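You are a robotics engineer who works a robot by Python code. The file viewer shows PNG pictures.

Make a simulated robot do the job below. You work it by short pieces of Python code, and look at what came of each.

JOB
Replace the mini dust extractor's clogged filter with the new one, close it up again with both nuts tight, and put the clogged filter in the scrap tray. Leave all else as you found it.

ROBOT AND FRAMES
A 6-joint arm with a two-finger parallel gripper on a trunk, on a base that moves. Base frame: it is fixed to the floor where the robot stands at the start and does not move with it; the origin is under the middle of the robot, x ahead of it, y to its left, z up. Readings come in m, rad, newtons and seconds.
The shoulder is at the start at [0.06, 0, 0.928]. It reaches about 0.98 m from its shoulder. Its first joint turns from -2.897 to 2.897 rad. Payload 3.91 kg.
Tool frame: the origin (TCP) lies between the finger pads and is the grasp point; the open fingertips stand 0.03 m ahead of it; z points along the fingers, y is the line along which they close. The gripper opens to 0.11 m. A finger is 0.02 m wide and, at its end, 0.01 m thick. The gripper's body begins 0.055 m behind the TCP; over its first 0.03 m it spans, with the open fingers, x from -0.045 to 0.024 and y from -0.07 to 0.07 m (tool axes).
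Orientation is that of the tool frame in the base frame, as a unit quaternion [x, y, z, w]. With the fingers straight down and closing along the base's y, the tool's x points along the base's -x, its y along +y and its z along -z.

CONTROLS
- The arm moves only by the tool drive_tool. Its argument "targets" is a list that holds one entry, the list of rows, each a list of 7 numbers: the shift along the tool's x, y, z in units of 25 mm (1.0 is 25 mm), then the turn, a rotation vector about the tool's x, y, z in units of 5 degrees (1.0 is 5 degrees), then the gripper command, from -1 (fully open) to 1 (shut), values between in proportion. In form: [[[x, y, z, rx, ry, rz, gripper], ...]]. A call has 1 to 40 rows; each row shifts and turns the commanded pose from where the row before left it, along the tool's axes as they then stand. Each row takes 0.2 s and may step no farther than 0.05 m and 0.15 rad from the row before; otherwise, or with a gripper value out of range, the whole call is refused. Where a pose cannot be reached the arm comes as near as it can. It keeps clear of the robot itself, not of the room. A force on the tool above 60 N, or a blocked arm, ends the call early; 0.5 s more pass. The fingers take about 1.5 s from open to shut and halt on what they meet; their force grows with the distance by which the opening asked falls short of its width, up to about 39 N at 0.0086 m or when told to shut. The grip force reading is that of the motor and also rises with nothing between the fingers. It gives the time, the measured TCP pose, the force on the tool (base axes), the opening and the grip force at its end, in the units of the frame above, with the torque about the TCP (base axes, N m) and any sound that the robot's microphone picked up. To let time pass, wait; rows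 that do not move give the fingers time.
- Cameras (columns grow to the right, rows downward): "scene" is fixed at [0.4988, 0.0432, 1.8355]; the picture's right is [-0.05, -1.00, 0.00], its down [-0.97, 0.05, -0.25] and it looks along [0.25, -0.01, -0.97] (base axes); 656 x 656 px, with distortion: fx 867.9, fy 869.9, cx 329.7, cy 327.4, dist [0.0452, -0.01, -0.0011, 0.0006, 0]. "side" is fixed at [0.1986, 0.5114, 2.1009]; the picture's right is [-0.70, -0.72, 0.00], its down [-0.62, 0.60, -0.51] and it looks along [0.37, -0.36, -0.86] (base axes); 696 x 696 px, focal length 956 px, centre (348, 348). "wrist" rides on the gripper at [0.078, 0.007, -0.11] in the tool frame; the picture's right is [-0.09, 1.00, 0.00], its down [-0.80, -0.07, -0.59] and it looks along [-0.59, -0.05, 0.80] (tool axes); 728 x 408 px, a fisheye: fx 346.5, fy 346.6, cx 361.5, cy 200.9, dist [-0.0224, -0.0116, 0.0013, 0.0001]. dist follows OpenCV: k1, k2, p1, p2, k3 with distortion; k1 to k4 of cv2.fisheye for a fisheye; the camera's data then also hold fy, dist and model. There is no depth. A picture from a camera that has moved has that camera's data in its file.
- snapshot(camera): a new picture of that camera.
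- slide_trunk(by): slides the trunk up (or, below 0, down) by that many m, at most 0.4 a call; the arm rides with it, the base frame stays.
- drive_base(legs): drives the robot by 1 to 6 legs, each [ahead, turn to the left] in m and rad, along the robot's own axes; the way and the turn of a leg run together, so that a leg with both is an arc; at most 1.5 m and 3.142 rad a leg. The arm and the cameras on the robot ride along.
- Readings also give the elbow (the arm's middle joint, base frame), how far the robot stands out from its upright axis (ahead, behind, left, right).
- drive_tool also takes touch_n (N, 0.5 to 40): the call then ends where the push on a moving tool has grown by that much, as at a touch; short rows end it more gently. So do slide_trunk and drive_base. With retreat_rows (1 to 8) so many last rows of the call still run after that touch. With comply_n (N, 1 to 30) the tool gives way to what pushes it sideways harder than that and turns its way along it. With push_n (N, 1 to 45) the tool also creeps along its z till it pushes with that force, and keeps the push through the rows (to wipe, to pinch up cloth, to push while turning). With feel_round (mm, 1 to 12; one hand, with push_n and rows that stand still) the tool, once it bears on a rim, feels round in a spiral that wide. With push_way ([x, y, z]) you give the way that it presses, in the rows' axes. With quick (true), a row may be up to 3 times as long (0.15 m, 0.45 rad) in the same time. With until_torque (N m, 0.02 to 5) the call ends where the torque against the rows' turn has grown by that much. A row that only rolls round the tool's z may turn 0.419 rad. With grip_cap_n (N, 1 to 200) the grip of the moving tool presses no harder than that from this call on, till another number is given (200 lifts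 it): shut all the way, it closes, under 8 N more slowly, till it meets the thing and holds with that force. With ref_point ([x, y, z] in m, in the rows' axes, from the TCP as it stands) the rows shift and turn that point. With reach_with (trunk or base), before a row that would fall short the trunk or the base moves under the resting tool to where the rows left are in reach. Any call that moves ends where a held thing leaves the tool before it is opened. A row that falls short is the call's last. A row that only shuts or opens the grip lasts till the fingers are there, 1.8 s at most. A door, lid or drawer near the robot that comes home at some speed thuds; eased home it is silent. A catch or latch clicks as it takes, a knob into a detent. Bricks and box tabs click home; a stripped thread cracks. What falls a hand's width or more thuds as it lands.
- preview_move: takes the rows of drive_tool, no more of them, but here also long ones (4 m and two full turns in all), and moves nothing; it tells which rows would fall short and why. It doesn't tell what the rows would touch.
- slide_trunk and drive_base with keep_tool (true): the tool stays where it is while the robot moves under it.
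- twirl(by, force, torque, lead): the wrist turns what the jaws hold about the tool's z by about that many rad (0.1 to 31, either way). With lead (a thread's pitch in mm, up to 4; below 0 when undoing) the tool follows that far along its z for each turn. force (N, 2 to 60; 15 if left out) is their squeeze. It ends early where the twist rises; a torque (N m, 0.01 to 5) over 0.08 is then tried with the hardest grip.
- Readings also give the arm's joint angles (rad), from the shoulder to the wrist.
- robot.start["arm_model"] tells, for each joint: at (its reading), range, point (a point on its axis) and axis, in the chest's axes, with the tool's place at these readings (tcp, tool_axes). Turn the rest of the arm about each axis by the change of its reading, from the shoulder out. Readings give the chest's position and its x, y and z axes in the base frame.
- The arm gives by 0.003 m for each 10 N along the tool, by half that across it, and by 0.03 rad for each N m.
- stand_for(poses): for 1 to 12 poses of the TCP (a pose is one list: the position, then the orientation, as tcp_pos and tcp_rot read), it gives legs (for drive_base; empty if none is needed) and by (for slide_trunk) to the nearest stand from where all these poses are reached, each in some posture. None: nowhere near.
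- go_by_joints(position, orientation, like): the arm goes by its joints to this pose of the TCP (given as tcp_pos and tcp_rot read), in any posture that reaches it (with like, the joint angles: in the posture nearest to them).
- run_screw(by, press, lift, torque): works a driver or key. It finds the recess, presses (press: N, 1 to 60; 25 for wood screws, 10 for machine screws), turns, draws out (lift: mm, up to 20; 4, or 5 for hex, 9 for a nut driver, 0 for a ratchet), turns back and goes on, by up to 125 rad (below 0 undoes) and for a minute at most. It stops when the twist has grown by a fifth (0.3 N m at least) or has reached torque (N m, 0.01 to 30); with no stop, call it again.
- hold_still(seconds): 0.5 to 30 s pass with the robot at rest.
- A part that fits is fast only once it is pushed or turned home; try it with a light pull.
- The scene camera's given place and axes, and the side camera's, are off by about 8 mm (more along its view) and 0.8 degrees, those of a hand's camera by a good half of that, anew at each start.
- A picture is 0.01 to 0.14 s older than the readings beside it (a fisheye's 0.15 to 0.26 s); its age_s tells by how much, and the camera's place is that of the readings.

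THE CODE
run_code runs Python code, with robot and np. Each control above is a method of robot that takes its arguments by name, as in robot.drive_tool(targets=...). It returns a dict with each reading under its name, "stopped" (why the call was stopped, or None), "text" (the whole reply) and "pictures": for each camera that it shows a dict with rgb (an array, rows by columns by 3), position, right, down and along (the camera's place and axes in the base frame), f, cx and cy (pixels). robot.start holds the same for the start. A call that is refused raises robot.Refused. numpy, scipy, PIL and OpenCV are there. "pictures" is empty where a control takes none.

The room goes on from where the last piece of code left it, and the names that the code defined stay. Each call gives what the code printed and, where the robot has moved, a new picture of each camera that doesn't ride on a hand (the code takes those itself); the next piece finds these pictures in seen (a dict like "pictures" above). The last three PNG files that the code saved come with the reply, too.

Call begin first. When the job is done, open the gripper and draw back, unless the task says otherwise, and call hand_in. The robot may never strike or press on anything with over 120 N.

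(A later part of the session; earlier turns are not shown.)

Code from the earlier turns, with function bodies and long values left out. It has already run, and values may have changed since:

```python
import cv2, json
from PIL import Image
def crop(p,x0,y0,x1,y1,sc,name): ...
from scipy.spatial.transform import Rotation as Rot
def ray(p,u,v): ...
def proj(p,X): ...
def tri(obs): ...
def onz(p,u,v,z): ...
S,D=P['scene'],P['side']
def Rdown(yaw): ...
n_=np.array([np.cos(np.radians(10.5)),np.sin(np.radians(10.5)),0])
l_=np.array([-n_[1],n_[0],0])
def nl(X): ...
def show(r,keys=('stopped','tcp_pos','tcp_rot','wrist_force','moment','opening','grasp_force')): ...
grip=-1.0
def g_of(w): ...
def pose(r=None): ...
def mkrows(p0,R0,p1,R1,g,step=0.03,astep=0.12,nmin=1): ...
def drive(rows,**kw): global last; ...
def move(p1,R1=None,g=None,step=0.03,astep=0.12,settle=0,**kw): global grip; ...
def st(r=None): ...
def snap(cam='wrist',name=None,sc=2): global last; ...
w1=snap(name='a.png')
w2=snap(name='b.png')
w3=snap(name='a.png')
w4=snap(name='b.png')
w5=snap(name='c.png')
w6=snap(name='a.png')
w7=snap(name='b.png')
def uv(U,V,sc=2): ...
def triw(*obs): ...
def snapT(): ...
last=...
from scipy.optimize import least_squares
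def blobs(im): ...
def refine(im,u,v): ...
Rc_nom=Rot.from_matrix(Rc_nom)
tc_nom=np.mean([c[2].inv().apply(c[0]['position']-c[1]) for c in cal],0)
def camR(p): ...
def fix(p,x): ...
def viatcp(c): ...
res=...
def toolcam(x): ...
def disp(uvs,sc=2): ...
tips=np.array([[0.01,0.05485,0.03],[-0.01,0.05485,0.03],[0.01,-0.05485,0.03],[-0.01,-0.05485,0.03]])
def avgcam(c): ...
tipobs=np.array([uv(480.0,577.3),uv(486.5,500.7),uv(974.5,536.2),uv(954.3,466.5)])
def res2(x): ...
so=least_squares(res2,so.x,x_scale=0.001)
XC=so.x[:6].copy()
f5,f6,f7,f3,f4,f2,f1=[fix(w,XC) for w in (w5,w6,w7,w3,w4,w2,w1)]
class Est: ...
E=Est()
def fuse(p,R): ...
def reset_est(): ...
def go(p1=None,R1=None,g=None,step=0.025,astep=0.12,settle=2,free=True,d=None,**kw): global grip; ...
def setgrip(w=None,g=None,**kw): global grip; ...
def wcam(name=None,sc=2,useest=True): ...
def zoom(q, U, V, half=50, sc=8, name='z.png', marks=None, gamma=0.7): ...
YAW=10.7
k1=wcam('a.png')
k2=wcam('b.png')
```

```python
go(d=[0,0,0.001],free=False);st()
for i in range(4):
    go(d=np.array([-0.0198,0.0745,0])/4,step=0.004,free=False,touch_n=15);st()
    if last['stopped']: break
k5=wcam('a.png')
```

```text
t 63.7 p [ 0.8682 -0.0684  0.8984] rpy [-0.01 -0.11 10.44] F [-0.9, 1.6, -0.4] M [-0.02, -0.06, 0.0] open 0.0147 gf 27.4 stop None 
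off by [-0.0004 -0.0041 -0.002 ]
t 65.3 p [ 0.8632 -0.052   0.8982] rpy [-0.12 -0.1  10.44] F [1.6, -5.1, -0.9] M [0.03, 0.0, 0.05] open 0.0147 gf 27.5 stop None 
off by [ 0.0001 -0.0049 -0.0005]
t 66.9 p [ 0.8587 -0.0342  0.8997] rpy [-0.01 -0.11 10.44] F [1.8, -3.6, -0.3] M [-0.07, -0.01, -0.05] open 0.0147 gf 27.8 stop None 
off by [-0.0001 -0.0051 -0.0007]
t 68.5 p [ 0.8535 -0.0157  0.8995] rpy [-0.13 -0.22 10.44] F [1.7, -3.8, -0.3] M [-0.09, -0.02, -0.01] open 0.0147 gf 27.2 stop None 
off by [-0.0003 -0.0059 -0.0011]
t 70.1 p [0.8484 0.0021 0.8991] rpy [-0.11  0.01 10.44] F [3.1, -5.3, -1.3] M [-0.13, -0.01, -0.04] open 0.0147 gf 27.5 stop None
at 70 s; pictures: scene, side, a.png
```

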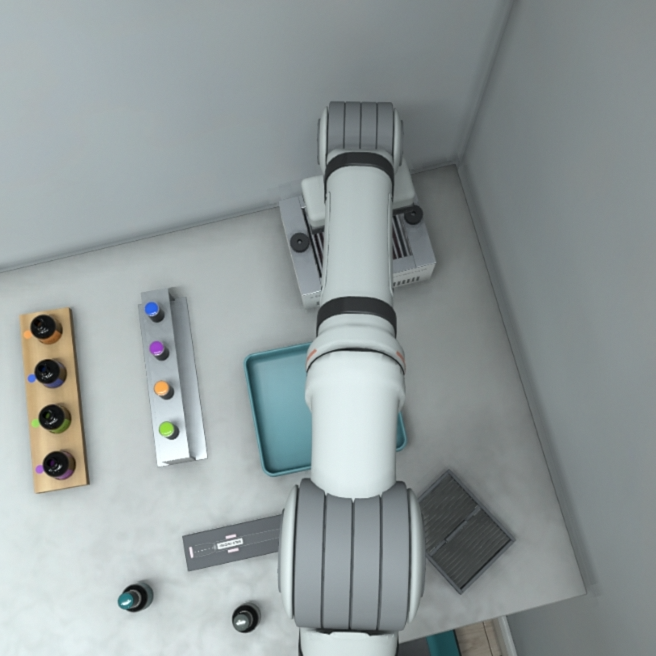

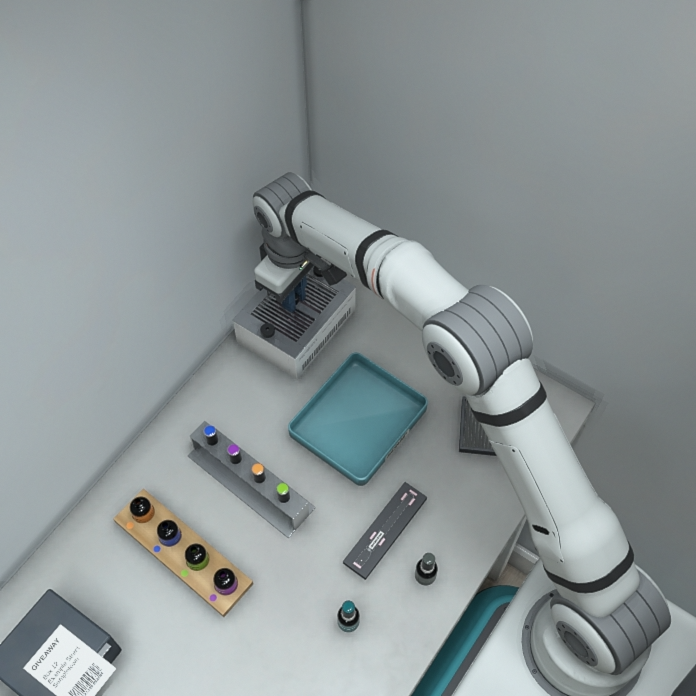

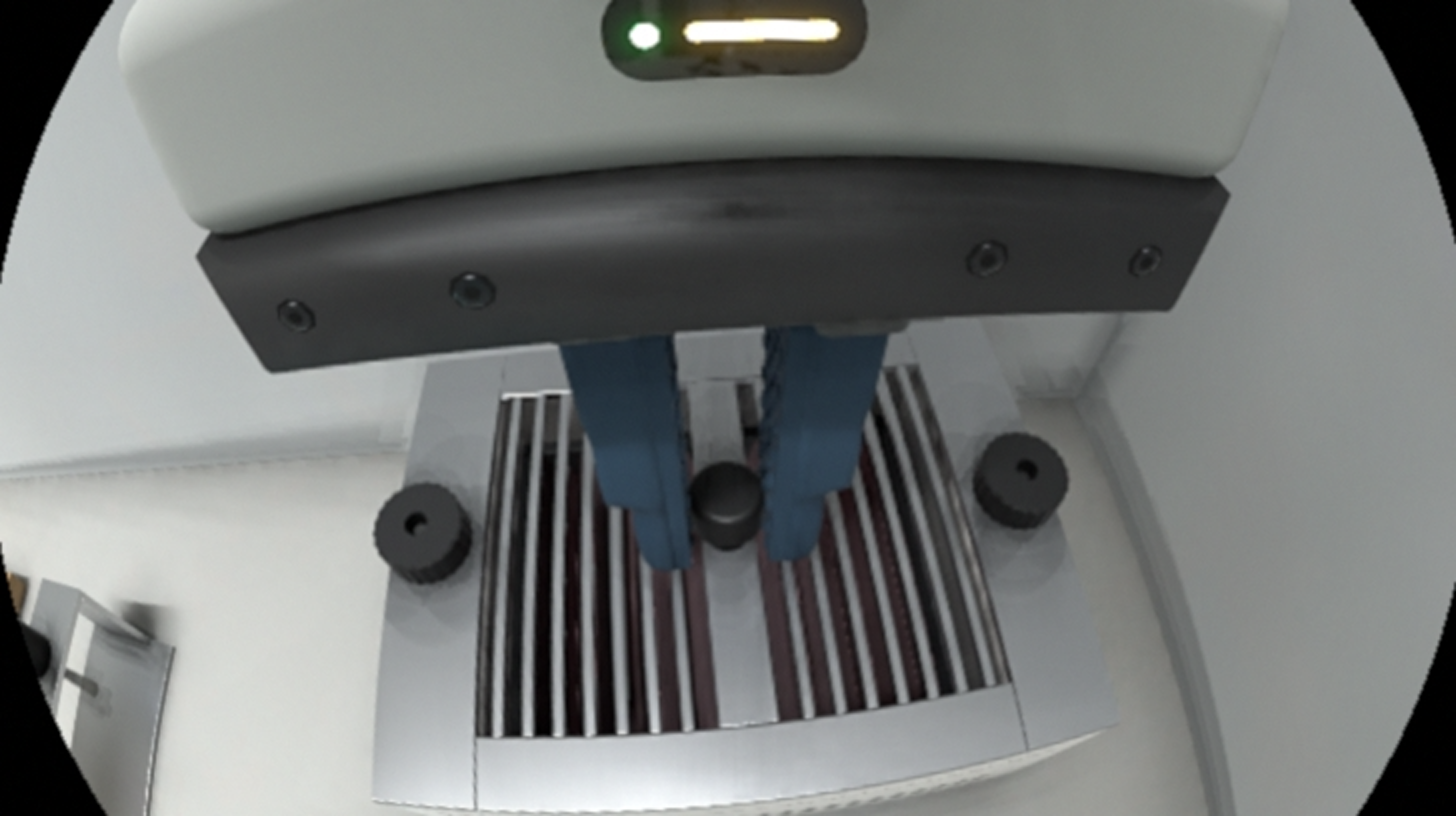

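```python
go(d=[0.0,0.0045,0],step=0.002,free=False);st()
go(d=[0.0005,-0.0012,-0.0005],step=0.002,free=False);st()
setgrip(0.045);st()
reset_est()
go(d=[0,0,0.035],step=0.01);st()
k6=wcam('a.png')
go((0.80,0.0,0.94),YAW);k7=wcam('b.png')
go((0.66,0.0,0.96),YAW);st()
```

```text
off by [-0.0006 -0.0049 -0.0016]
t 71.2 p [0.8481 0.0076 0.8986] rpy [ 0.    0.   10.44] F [-0.2, -5.3, -0.1] M [-0.07, 0.05, 0.0] open 0.0147 gf 27.9 stop None 
off by [-0.0011 -0.0037 -0.0011]
t 71.9 p [0.8481 0.0076 0.8986] rpy [ 0.    0.   10.44] F [-0.7, -3.9, -0.1] M [-0.1, 0.0, 0.0] open 0.0147 gf 27.2 stop None 
t 73.1 p [0.849  0.0085 0.899 ] rpy [ 0.    0.   10.44] F [-0.3, 0.3, 0.1] M [0.01, 0.02, 0.01] open 0.0447 gf 0.1 stop None 
t 74.4 p [0.8512 0.0091 0.9342] rpy [ 0.    0.   10.44] F [0.9, 0.0, -0.1] M [-0.04, 0.03, -0.01] open 0.0447 gf 0.1 stop None 
t 77.4 p [ 0.661  -0.0003  0.9604] rpy [-0.15 -0.33 11.14] F [1.1, -0.1, 0.1] M [0.0, -0.02, 0.0] open 0.0447 gf 0.0 stop None
at 77 s; pictures: scene, side, a.png, b.png
```

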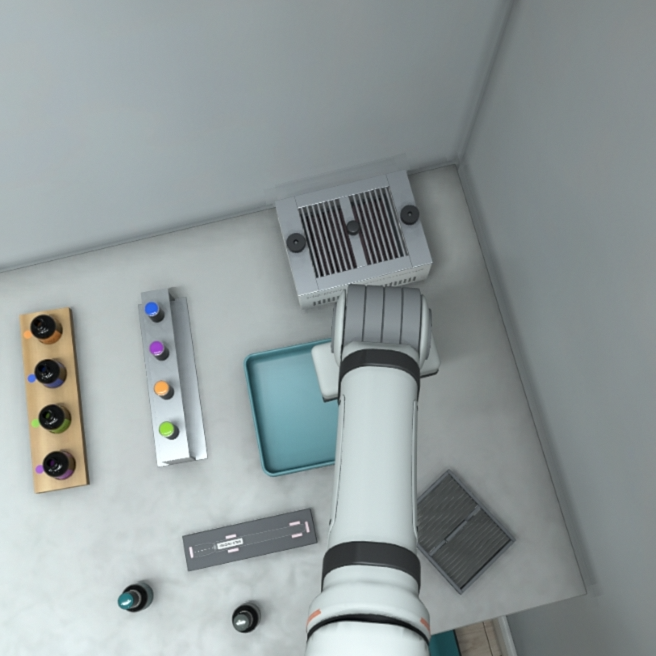

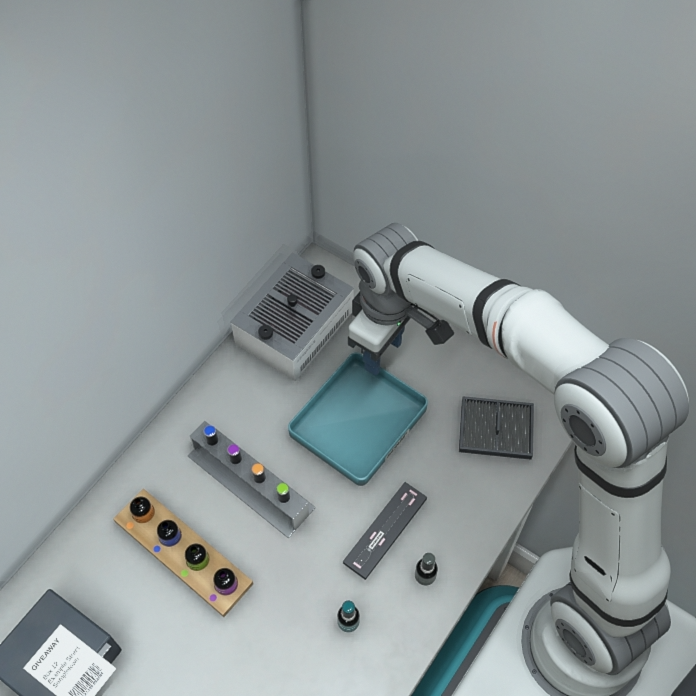

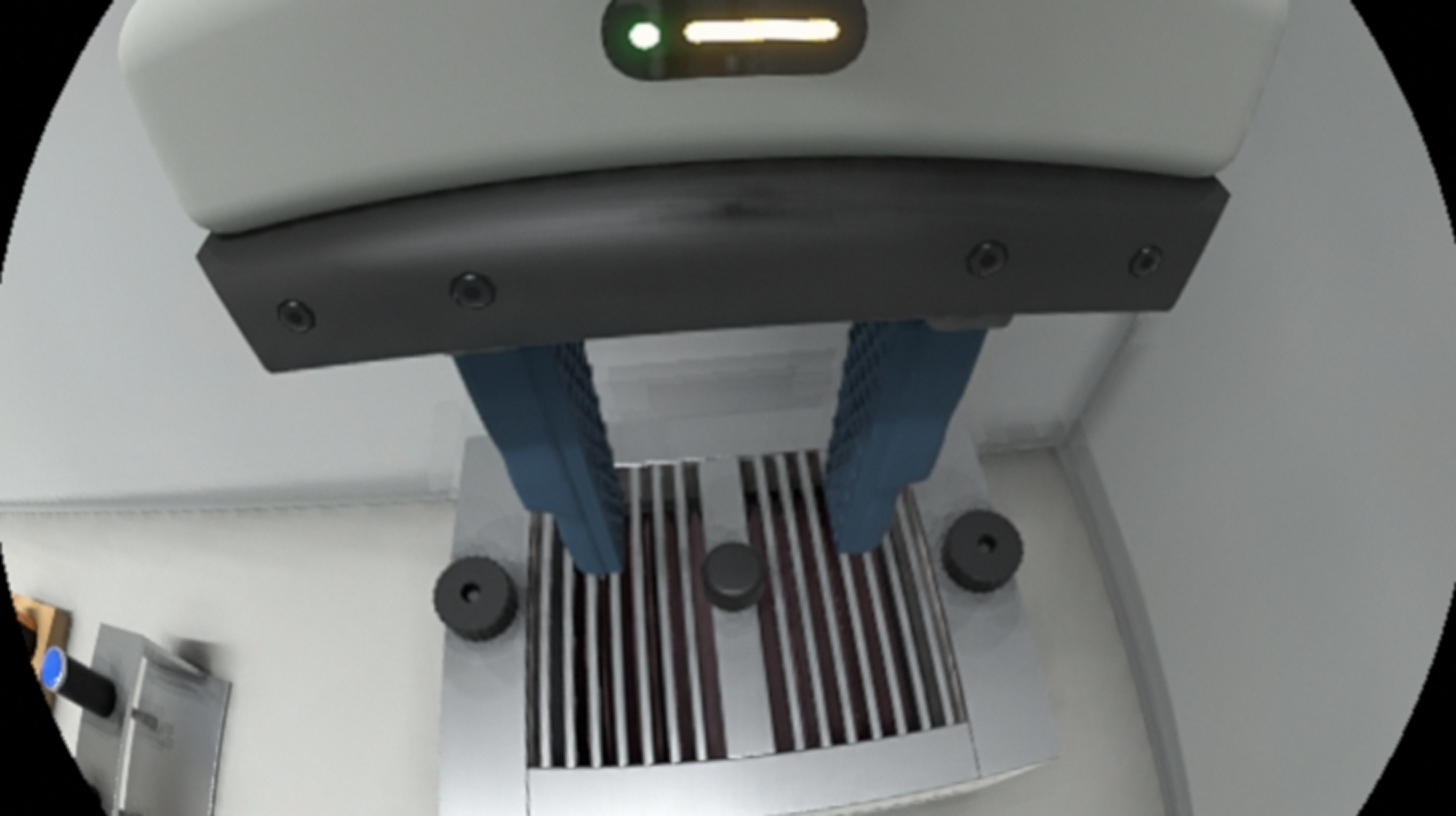

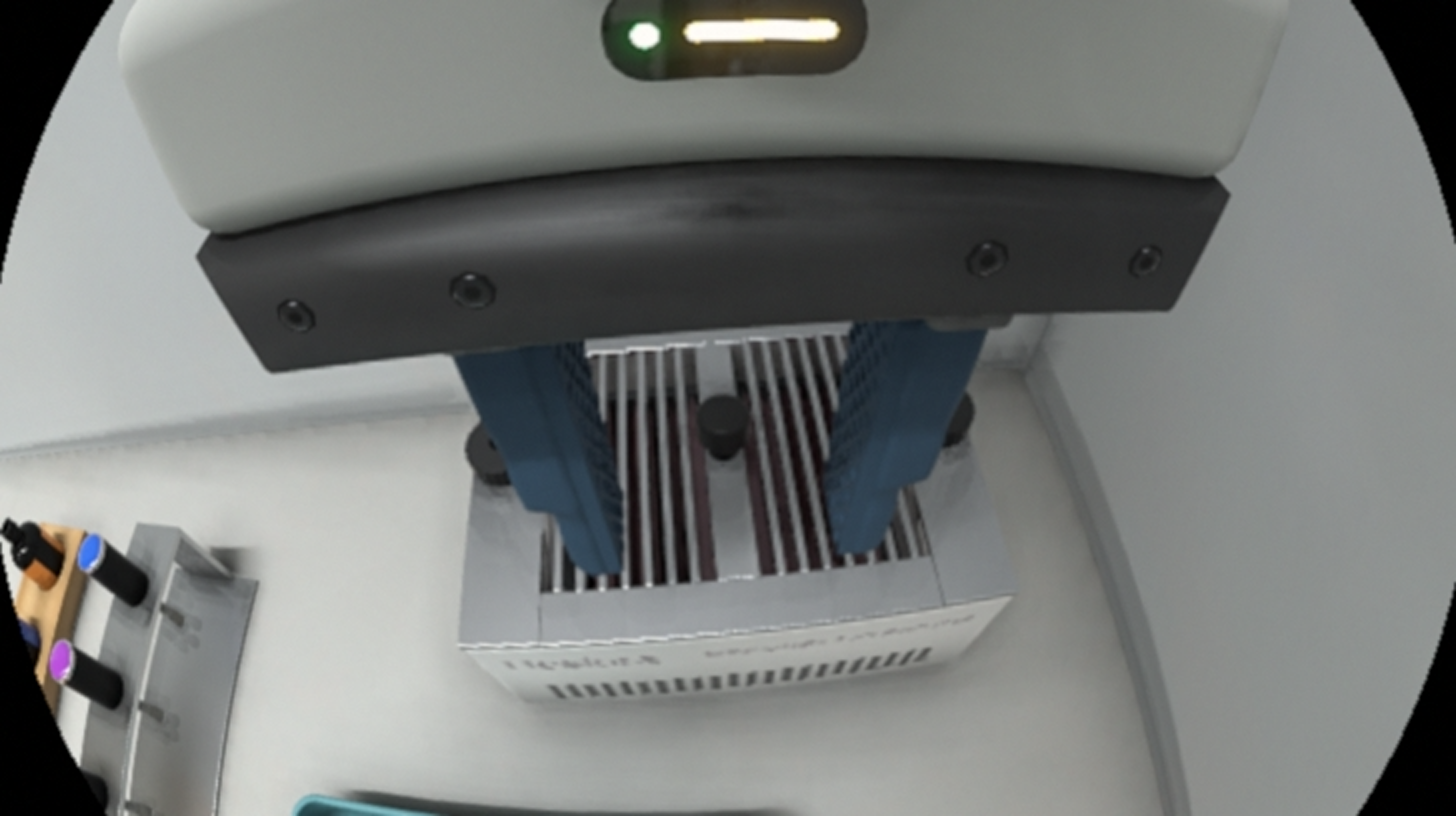

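```python
print('knob',triw((k6,735,569),(k7,723,412)))
print('nutL',onz(k6,*uv(471,592),0.879),'nutR',onz(k6,*uv(987,543),0.879))
print('blue',triw((f3,40,582),(f4,48,648),(f7,46,590),(f2,175,283),(k6,53,668),(k7,91,553)))
Xb=triw((f3,40,582),(f4,48,648),(f7,46,590),(f2,175,283),(k6,53,668),(k7,91,553))[0]
Xm=so.x[6:].reshape(6,3)
S3=seen['scene']
kn=[(Xm[0],(307,527)),(Xm[1],(296,535)),(Xm[2],(294,523.5)),(Xm[3],(233,550)),(Xm[4],(231,537)),(Xm[5],(191.5,552.5)),(Xb,(152,308.5)),
(onz(k6,*uv(471,592),0.879),(295.5,241.5)),(onz(k6,*uv(987,543),0.879),(409.7,213.5))]
def r3(x): 
    c=fix(S,x);return np.concatenate([np.concatenate([proj(c,X)[0]-u for X,u in kn]),x[:3]/0.008,x[3:]/0.014])
s3=least_squares(r3,np.zeros(6),x_scale=0.001);print(s3.x,s3.fun.round(1))
XS=s3.x;SC=fix(S,XS)
def ortho(cam,rgb,z,nr=(0.35,0.95),lr=(-0.34,0.45),ppm=1400):
    ns=np.arange(nr[1],nr[0],-1/ppm);ls=np.arange(lr[1],lr[0],-1/ppm)
    N,L=np.meshgrid(ns,ls,indexing='ij');X=N[...,None]*n_+L[...,None]*l_+np.array([0,0,z])
    m=proj(cam,X.reshape(-1,3)).reshape(*N.shape,2).astype(np.float32)
    return cv2.remap(rgb,m[...,0],m[...,1],cv2.INTER_CUBIC)
o=ortho(SC,S['rgb'],0.80)
for n in np.arange(0.4,0.95,0.1):
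    y=int((0.95-n)*1400);cv2.line(o,(0,y),(o.shape[1],y),(255,255,0),1);cv2.putText(o,'%.1f'%n,(2,y-3),0,0.5,(255,0,0))
for l in np.arange(-0.3,0.45,0.1):
    x=int((0.45-l)*1400);cv2.line(o,(x,0),(x,o.shape[0]),(255,255,0),1);cv2.putText(o,'%.1f'%l,(x+2,14),0,0.5,(255,0,0))
Image.fromarray(o).save('a.png')
def NL(n,l,z): return n*n_+l*l_+np.array([0,0,z])
```

```text
knob (array([0.8494, 0.0068, 0.8822]), [0.0002, 0.0002])
nutL [0.8359 0.0735 0.879 ] nutR [ 0.8624 -0.0593  0.879 ]
blue (array([0.7644, 0.2361, 0.8803]), [0.0014, 0.0014, 0.0016, 0.0008, 0.0019, 0.0012])
[-0.0019 -0.0007  0.0067 -0.0141 -0.0064  0.0038] [-0.2  0.   0.7  0.5  0.3  0.2  0.6  0.5 -1.2 -0.4 -0.9 -0.   2.3 -0.1
 -0.3 -0.4 -1.3 -0.3 -0.2 -0.1  0.8 -1.  -0.5  0.3]
at 77 s; pictures: a.png
```

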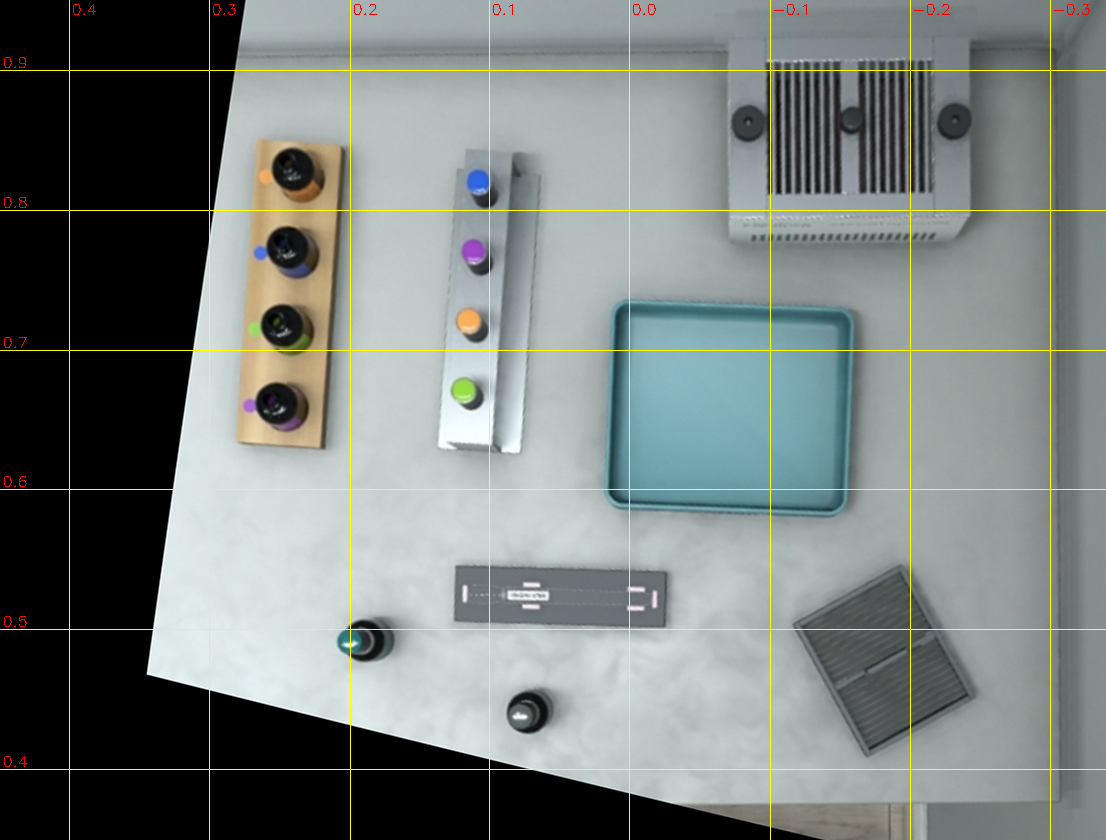

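```python
def fmean(t=1.0):
    global last
    last=robot.hold_still(seconds=t);return np.array(last['wrist_force']),np.array(last['moment'])
go(NL(0.68,-0.215,0.90),YAW,g=g_of(0.034));
go(NL(0.68,-0.215,0.845),YAW,touch_n=4);st()
go(NL(0.68,-0.215,0.815),YAW,step=0.001,touch_n=3,settle=0);st()
print(fmean());st()
t1=wcam('a.png',useest=False);print(t1['tcp'])
print(last['text'])
go(d=[0,0,0.06]);st()
```

```text
t 81.7 p [ 0.7066 -0.0884  0.8448] rpy [ 0.11 -0.01 10.44] F [-0.6, -0.2, 0.7] M [0.02, -0.02, 0.0] open 0.0339 gf 0.1 stop None 
STOP: stopped in row 19: the force on the tool changed by as much as was asked; the commanded pose now lies on the row's line, as far along as the tool got
t 85.9 p [ 0.7061 -0.0879  0.8302] rpy [ 0.    0.   10.44] F [0.6, 0.1, 1.7] M [0.0, 0.0, -0.01] open 0.0339 gf 0.1 stop stopped in row 19: the force on the tool changed by as much as was asked; the commanded pose now lies on the row's line, as far along as the tool got 
(array([0.2, 0.1, 0.6]), array([-0.03,  0.  ,  0.02]))
t 86.9 p [ 0.7061 -0.0879  0.8302] rpy [ 0.11 -0.01 10.44] F [0.2, 0.1, 0.6] M [-0.03, 0.0, 0.02] open 0.0339 gf 0.0 stop None 
[ 0.7064 -0.088   0.8299]
t: 86.9
tcp_pos: [0.7061, -0.0879, 0.8302]
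tcp_rot: [-0.091, 0.996, 0.001, 0.0]
wrist_force: [0.2, 0.1, 0.6]
mean force: [-0.27, 0.17, 1.01]
moment: [-0.03, 0.0, 0.02]
opening: 0.0339
grasp_force: 0.0
joint angles: [0.468, 0.496, 0.0, 1.833, 0.002, 0.813, -0.469]
elbow: [0.4234, -0.0064, 1.2623]
trunk travel left (down, up): [-0.353, 0.257]
robot x, y, heading: [0.1502, 0.0461, 0.185]
stands out: [0.581, 0.26, 0.263, 0.29]
chest position: [0.151, 0.0455, 0.9271]
chest axes: [[0.9832, 0.1825, -0.0001], [-0.1825, 0.9832, 0.0], [0.0001, 0.0, 1.0]]
t 88.0 p [ 0.7071 -0.0892  0.8894] rpy [ 0.11 -0.01 10.44] F [0.5, 0.0, 0.0] M [0.02, 0.02, 0.0] open 0.0339 gf 0.1 stop None
at 88 s; pictures: scene, side, a.png
```

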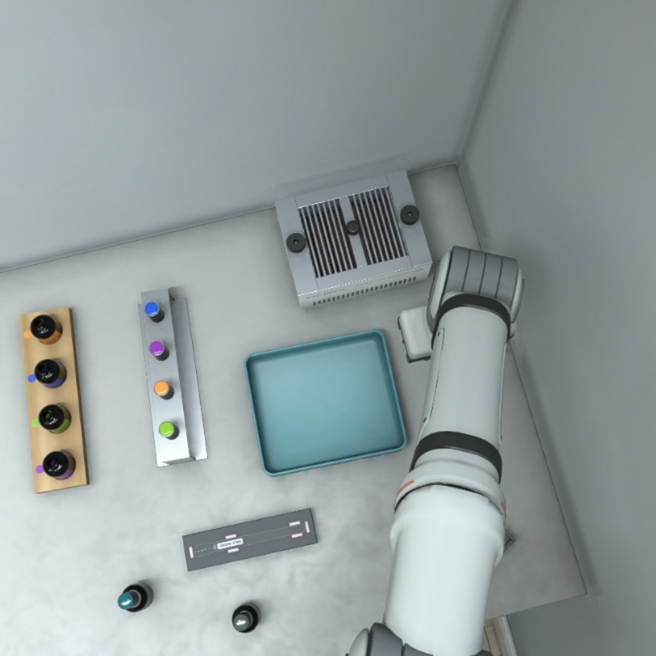

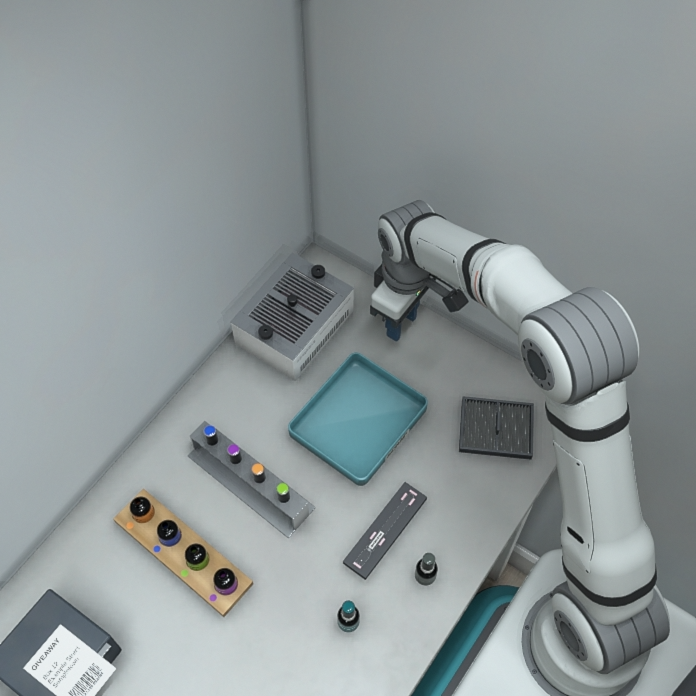

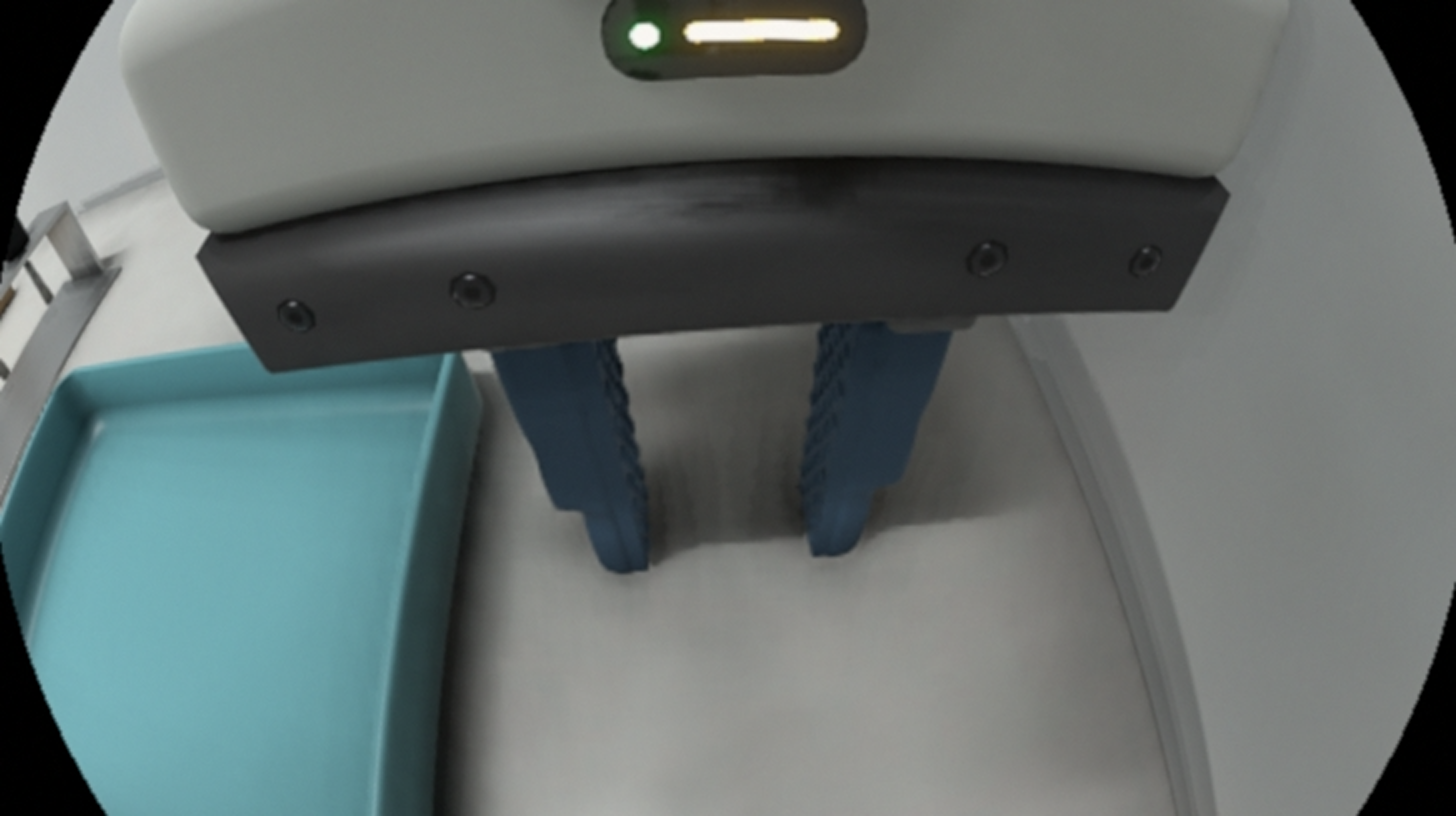

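```python
ims=[]
go(NL(0.58,-0.08,0.93),YAW)
for ph in (-20,-40,-60):
    go(None,YAW+ph)
    s_=robot.snapshot(camera='scene')['pictures']['scene']
    u,v=proj(SC,E.p+[0,0,0.1])[0];x0,y0=int(u)-110,int(v)-110
    c=cv2.resize(s_['rgb'][y0:y0+220,x0:x0+220],None,fx=3,fy=3,interpolation=cv2.INTER_CUBIC)
    for dz,col in ((0.06,(255,0,0)),(0.11,(0,0,255))):
        a=np.linspace(0,6.283,80);X=E.p+np.stack([0.07*np.cos(a),0.07*np.sin(a),a*0+dz],1)
        for m in proj(SC,X): cv2.circle(c,(int((m[0]-x0+.5)*3),int((m[1]-y0+.5)*3)),1,col,-1)
    ims.append(c)
Image.fromarray(np.hstack(ims[:2])).save('a.png');Image.fromarray(ims[2]).save('b.png')
d_=robot.snapshot(camera='side')['pictures']['side']
crop(d_,320,300,500,480,5,'c.png')
```

```text
at 93 s; pictures: scene, side, a.png, b.png, c.png
```

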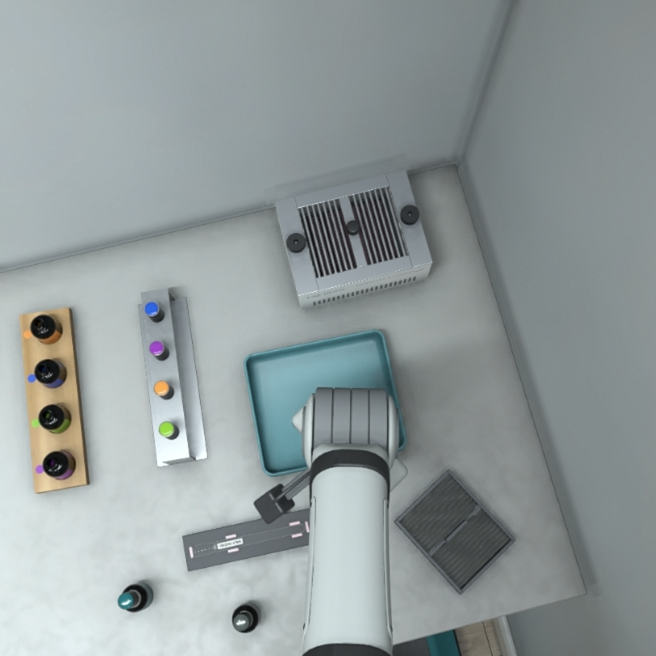

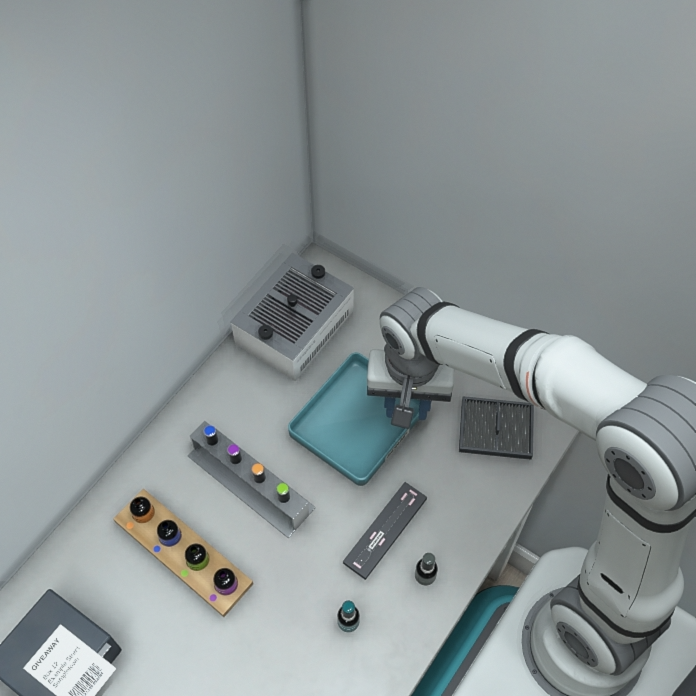

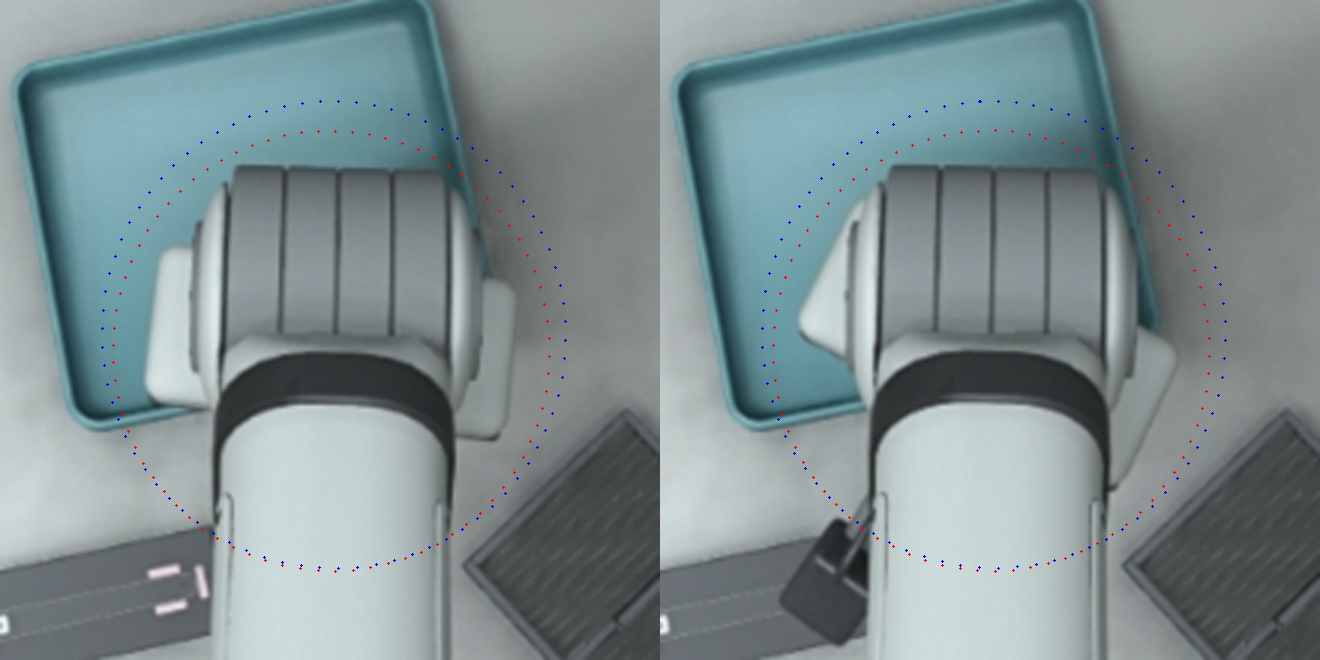

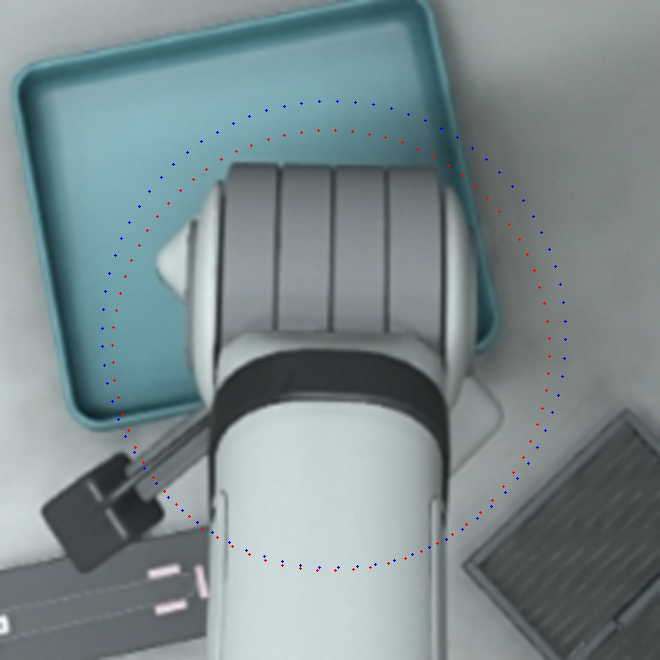

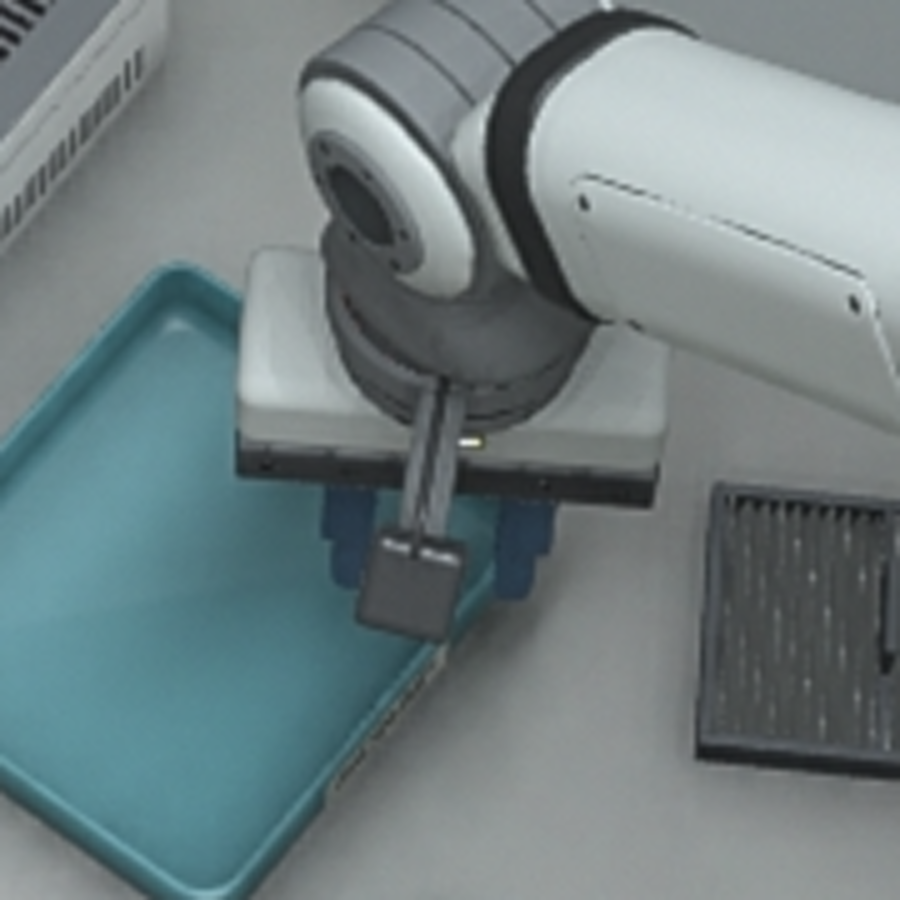

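```python
nutL=np.array([0.8359,0.0735,0.883])
go((0.78,0.07,0.95),YAW,g=g_of(0.04))
go((nutL[0],nutL[1],0.925),YAW,touch_n=4);st()
VL=[];tiles=[]
for ph in (0,50,0,-50,-95):
    go(None,YAW+ph,astep=0.1,settle=3);st()
    if last['stopped'] or np.linalg.norm(last['wrist_force'])>3: break
    q=wcam();VL.append(q)
    c,o=zoom(q,730,545,half=32,sc=8,name=None,marks=[nutL,E.p+[0,0,-0.042]]);tiles.append(c);print(o)
tiles.append(tiles[0]*0)
Image.fromarray(np.vstack([np.hstack(tiles[:3]),np.hstack(tiles[3:6])])).save('a.png')
```

```text
t 98.7 p [0.8344 0.0736 0.9248] rpy [-0.11  0.01 10.55] F [-0.7, -0.6, 0.3] M [-0.02, -0.03, 0.01] open 0.0397 gf 0.1 stop None 
t 99.6 p [0.8345 0.0735 0.9249] rpy [-0.11  0.01 10.55] F [-0.4, -0.2, 0.0] M [0.02, 0.01, 0.0] open 0.0397 gf 0.1 stop None 
(333, 240)
t 102.1 p [0.8356 0.0732 0.9255] rpy [ 0.    0.   60.77] F [0.0, 0.2, 0.3] M [-0.02, -0.02, -0.02] open 0.0397 gf 0.1 stop None 
(333, 240)
t 104.6 p [0.8355 0.0736 0.9259] rpy [ 0.01  0.11 10.78] F [-0.2, -0.3, 0.3] M [0.03, 0.0, -0.02] open 0.0397 gf 0.0 stop None 
(333, 240)
t 107.1 p [0.8368 0.0739 0.9264] rpy [ -0.15   0.07 -39.26] F [-0.3, 0.2, 0.5] M [0.0, 0.04, -0.01] open 0.0397 gf 0.0 stop None 
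(333, 240)
t 109.4 p [0.8359 0.0735 0.926 ] rpy [ -0.17  -0.15 -84.08] F [-0.6, 0.9, 0.3] M [-0.02, -0.02, 0.02] open 0.0397 gf 0.0 stop None 
(333, 240)
at 109 s; pictures: scene, side, a.png
```

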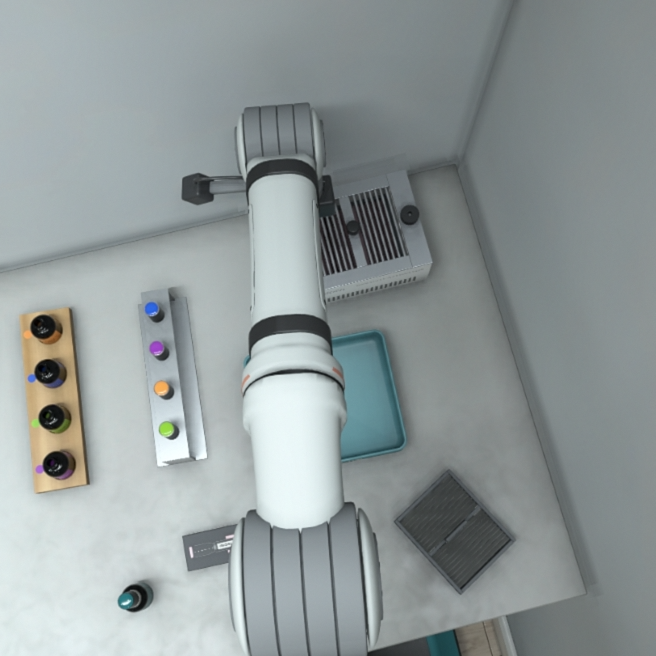

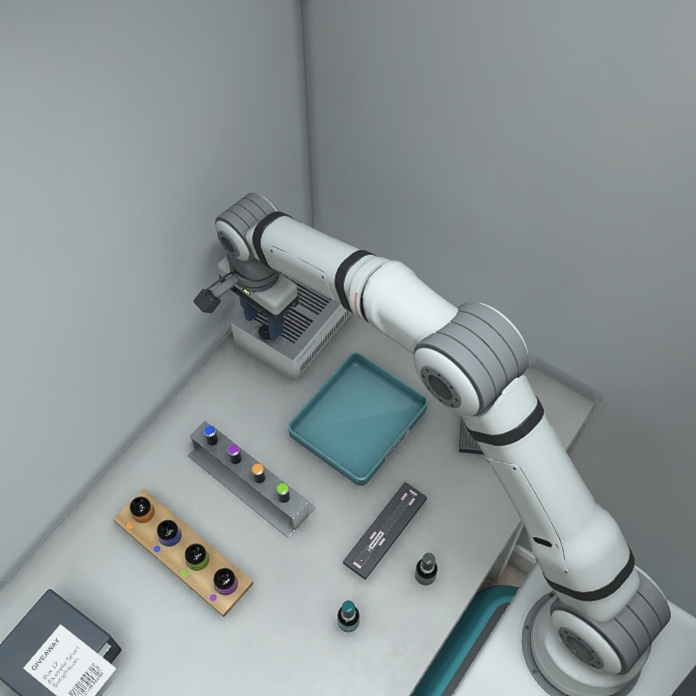

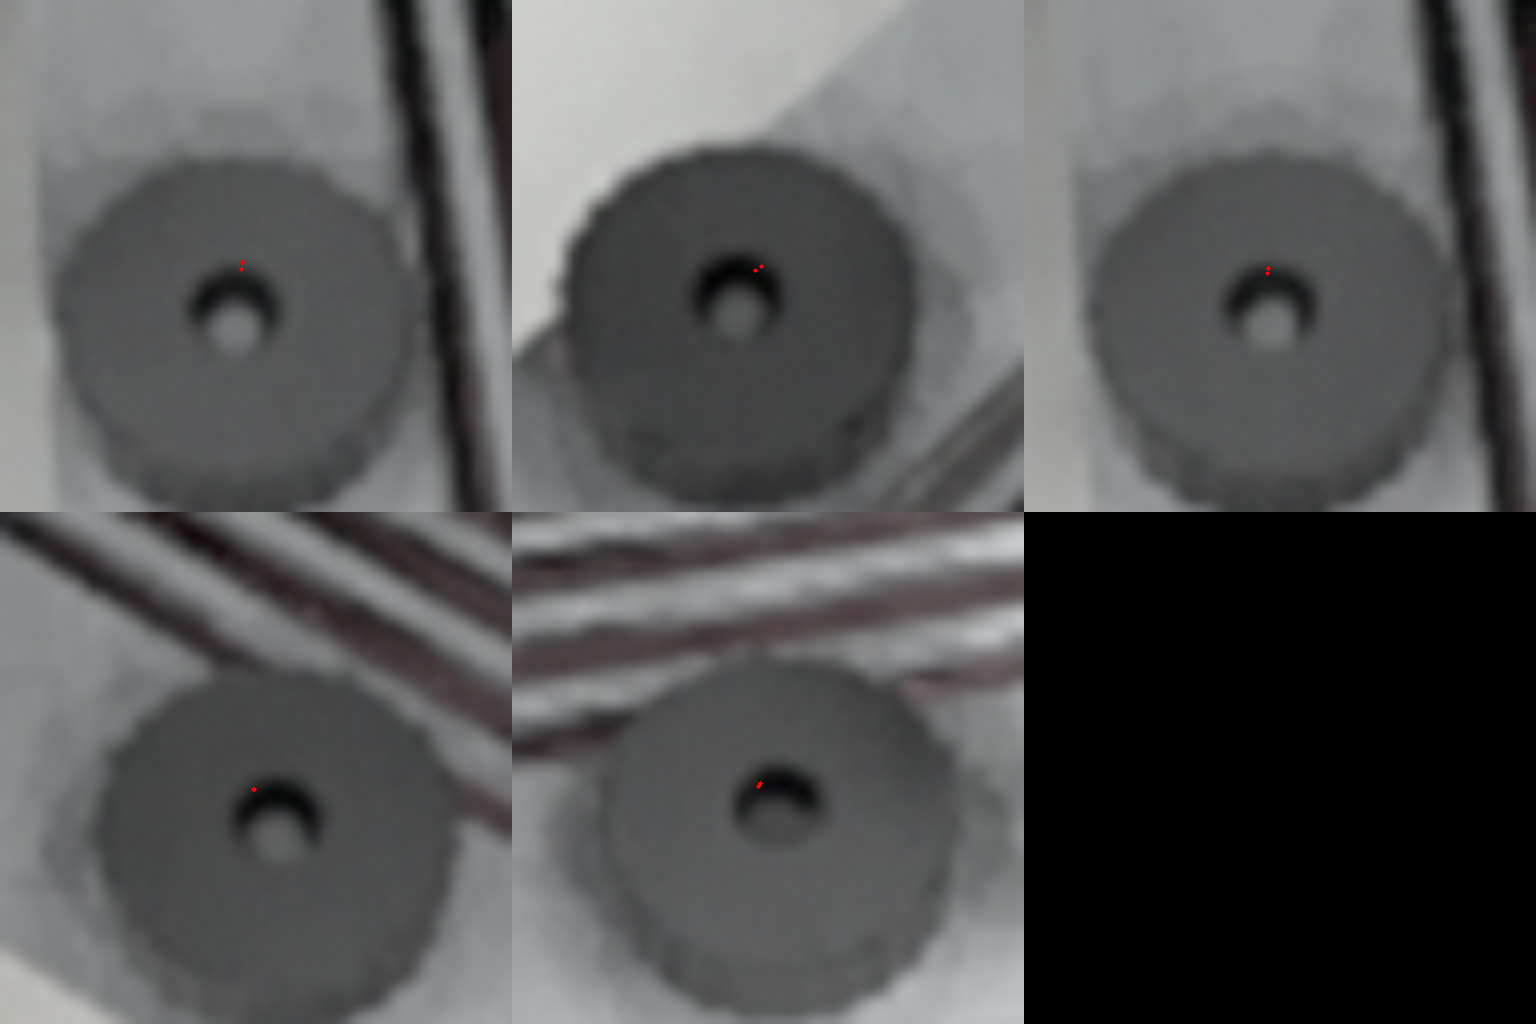

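```python
def zuv(o,x,y,sc=8): return 727-(o[0]+x/sc-0.5),407-(o[1]+y/sc-0.5)
hl=[(235,310),(225,298),(247,307),(277,308),(267,295)]
obsL=[(q,*zuv((333,240),*h)) for q,h in zip(VL,hl)]
XL,e=tri(obsL);print(XL,e)
go((XL[0],XL[1],0.925),YAW)
setgrip(0.012)
go((XL[0],XL[1],0.905),YAW,step=0.001,touch_n=2.5,settle=0);st()
fmean();print(last['mean force'],last['tcp_pos'],wcam(useest=False)['tcp'])
go(d=[0,0,0.008]);setgrip(0.034)
go((XL[0],XL[1],0.92),YAW)
go((XL[0],XL[1],0.89),YAW,step=0.001,touch_n=2.5,settle=0);st()
fmean();q=wcam('a.png',useest=False);print(last['mean force'],last['tcp_pos'],q['tcp'])
zoom(q,730,510,half=60,sc=8,name='b.png')
go(d=[0,0,0.002]);st()
```

```text
[0.8344 0.0734 0.8805] [0.0005, 0.0002, 0.0003, 0.0004, 0.0004]
STOP: stopped in row 17: the force on the tool changed by as much as was asked; the commanded pose now lies on the row's line, as far along as the tool got
t 118.4 p [0.8327 0.0736 0.9125] rpy [ 0.   0.  10.9] F [-0.2, -0.1, 0.8] M [-0.02, 0.02, 0.05] open 0.0118 gf 0.0 stop stopped in row 17: the force on the tool changed by as much as was asked; the commanded pose now lies on the row's line, as far along as the tool got 
[-0.18, -0.1, 0.87] [0.8326, 0.0737, 0.9125] [0.833  0.0733 0.9122]
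STOP: stopped in row 23: the force on the tool changed by as much as was asked; the commanded pose now lies on the row's line, as far along as the tool got
t 127.0 p [0.8351 0.0743 0.8987] rpy [-0.11  0.01 10.33] F [-0.5, 0.1, 0.7] M [0.0, -0.02, -0.01] open 0.0337 gf 0.0 stop stopped in row 23: the force on the tool changed by as much as was asked; the commanded pose now lies on the row's line, as far along as the tool got 
[-0.55, 0.05, 1.03] [0.8352, 0.0743, 0.8988] [0.8348 0.0746 0.8987]
t 128.7 p [0.8346 0.0751 0.8999] rpy [ 0.    0.   10.33] F [-0.2, -1.0, 0.3] M [0.0, 0.0, 0.01] open 0.0337 gf 0.0 stop None
at 129 s; pictures: scene, side, a.png, b.png
```

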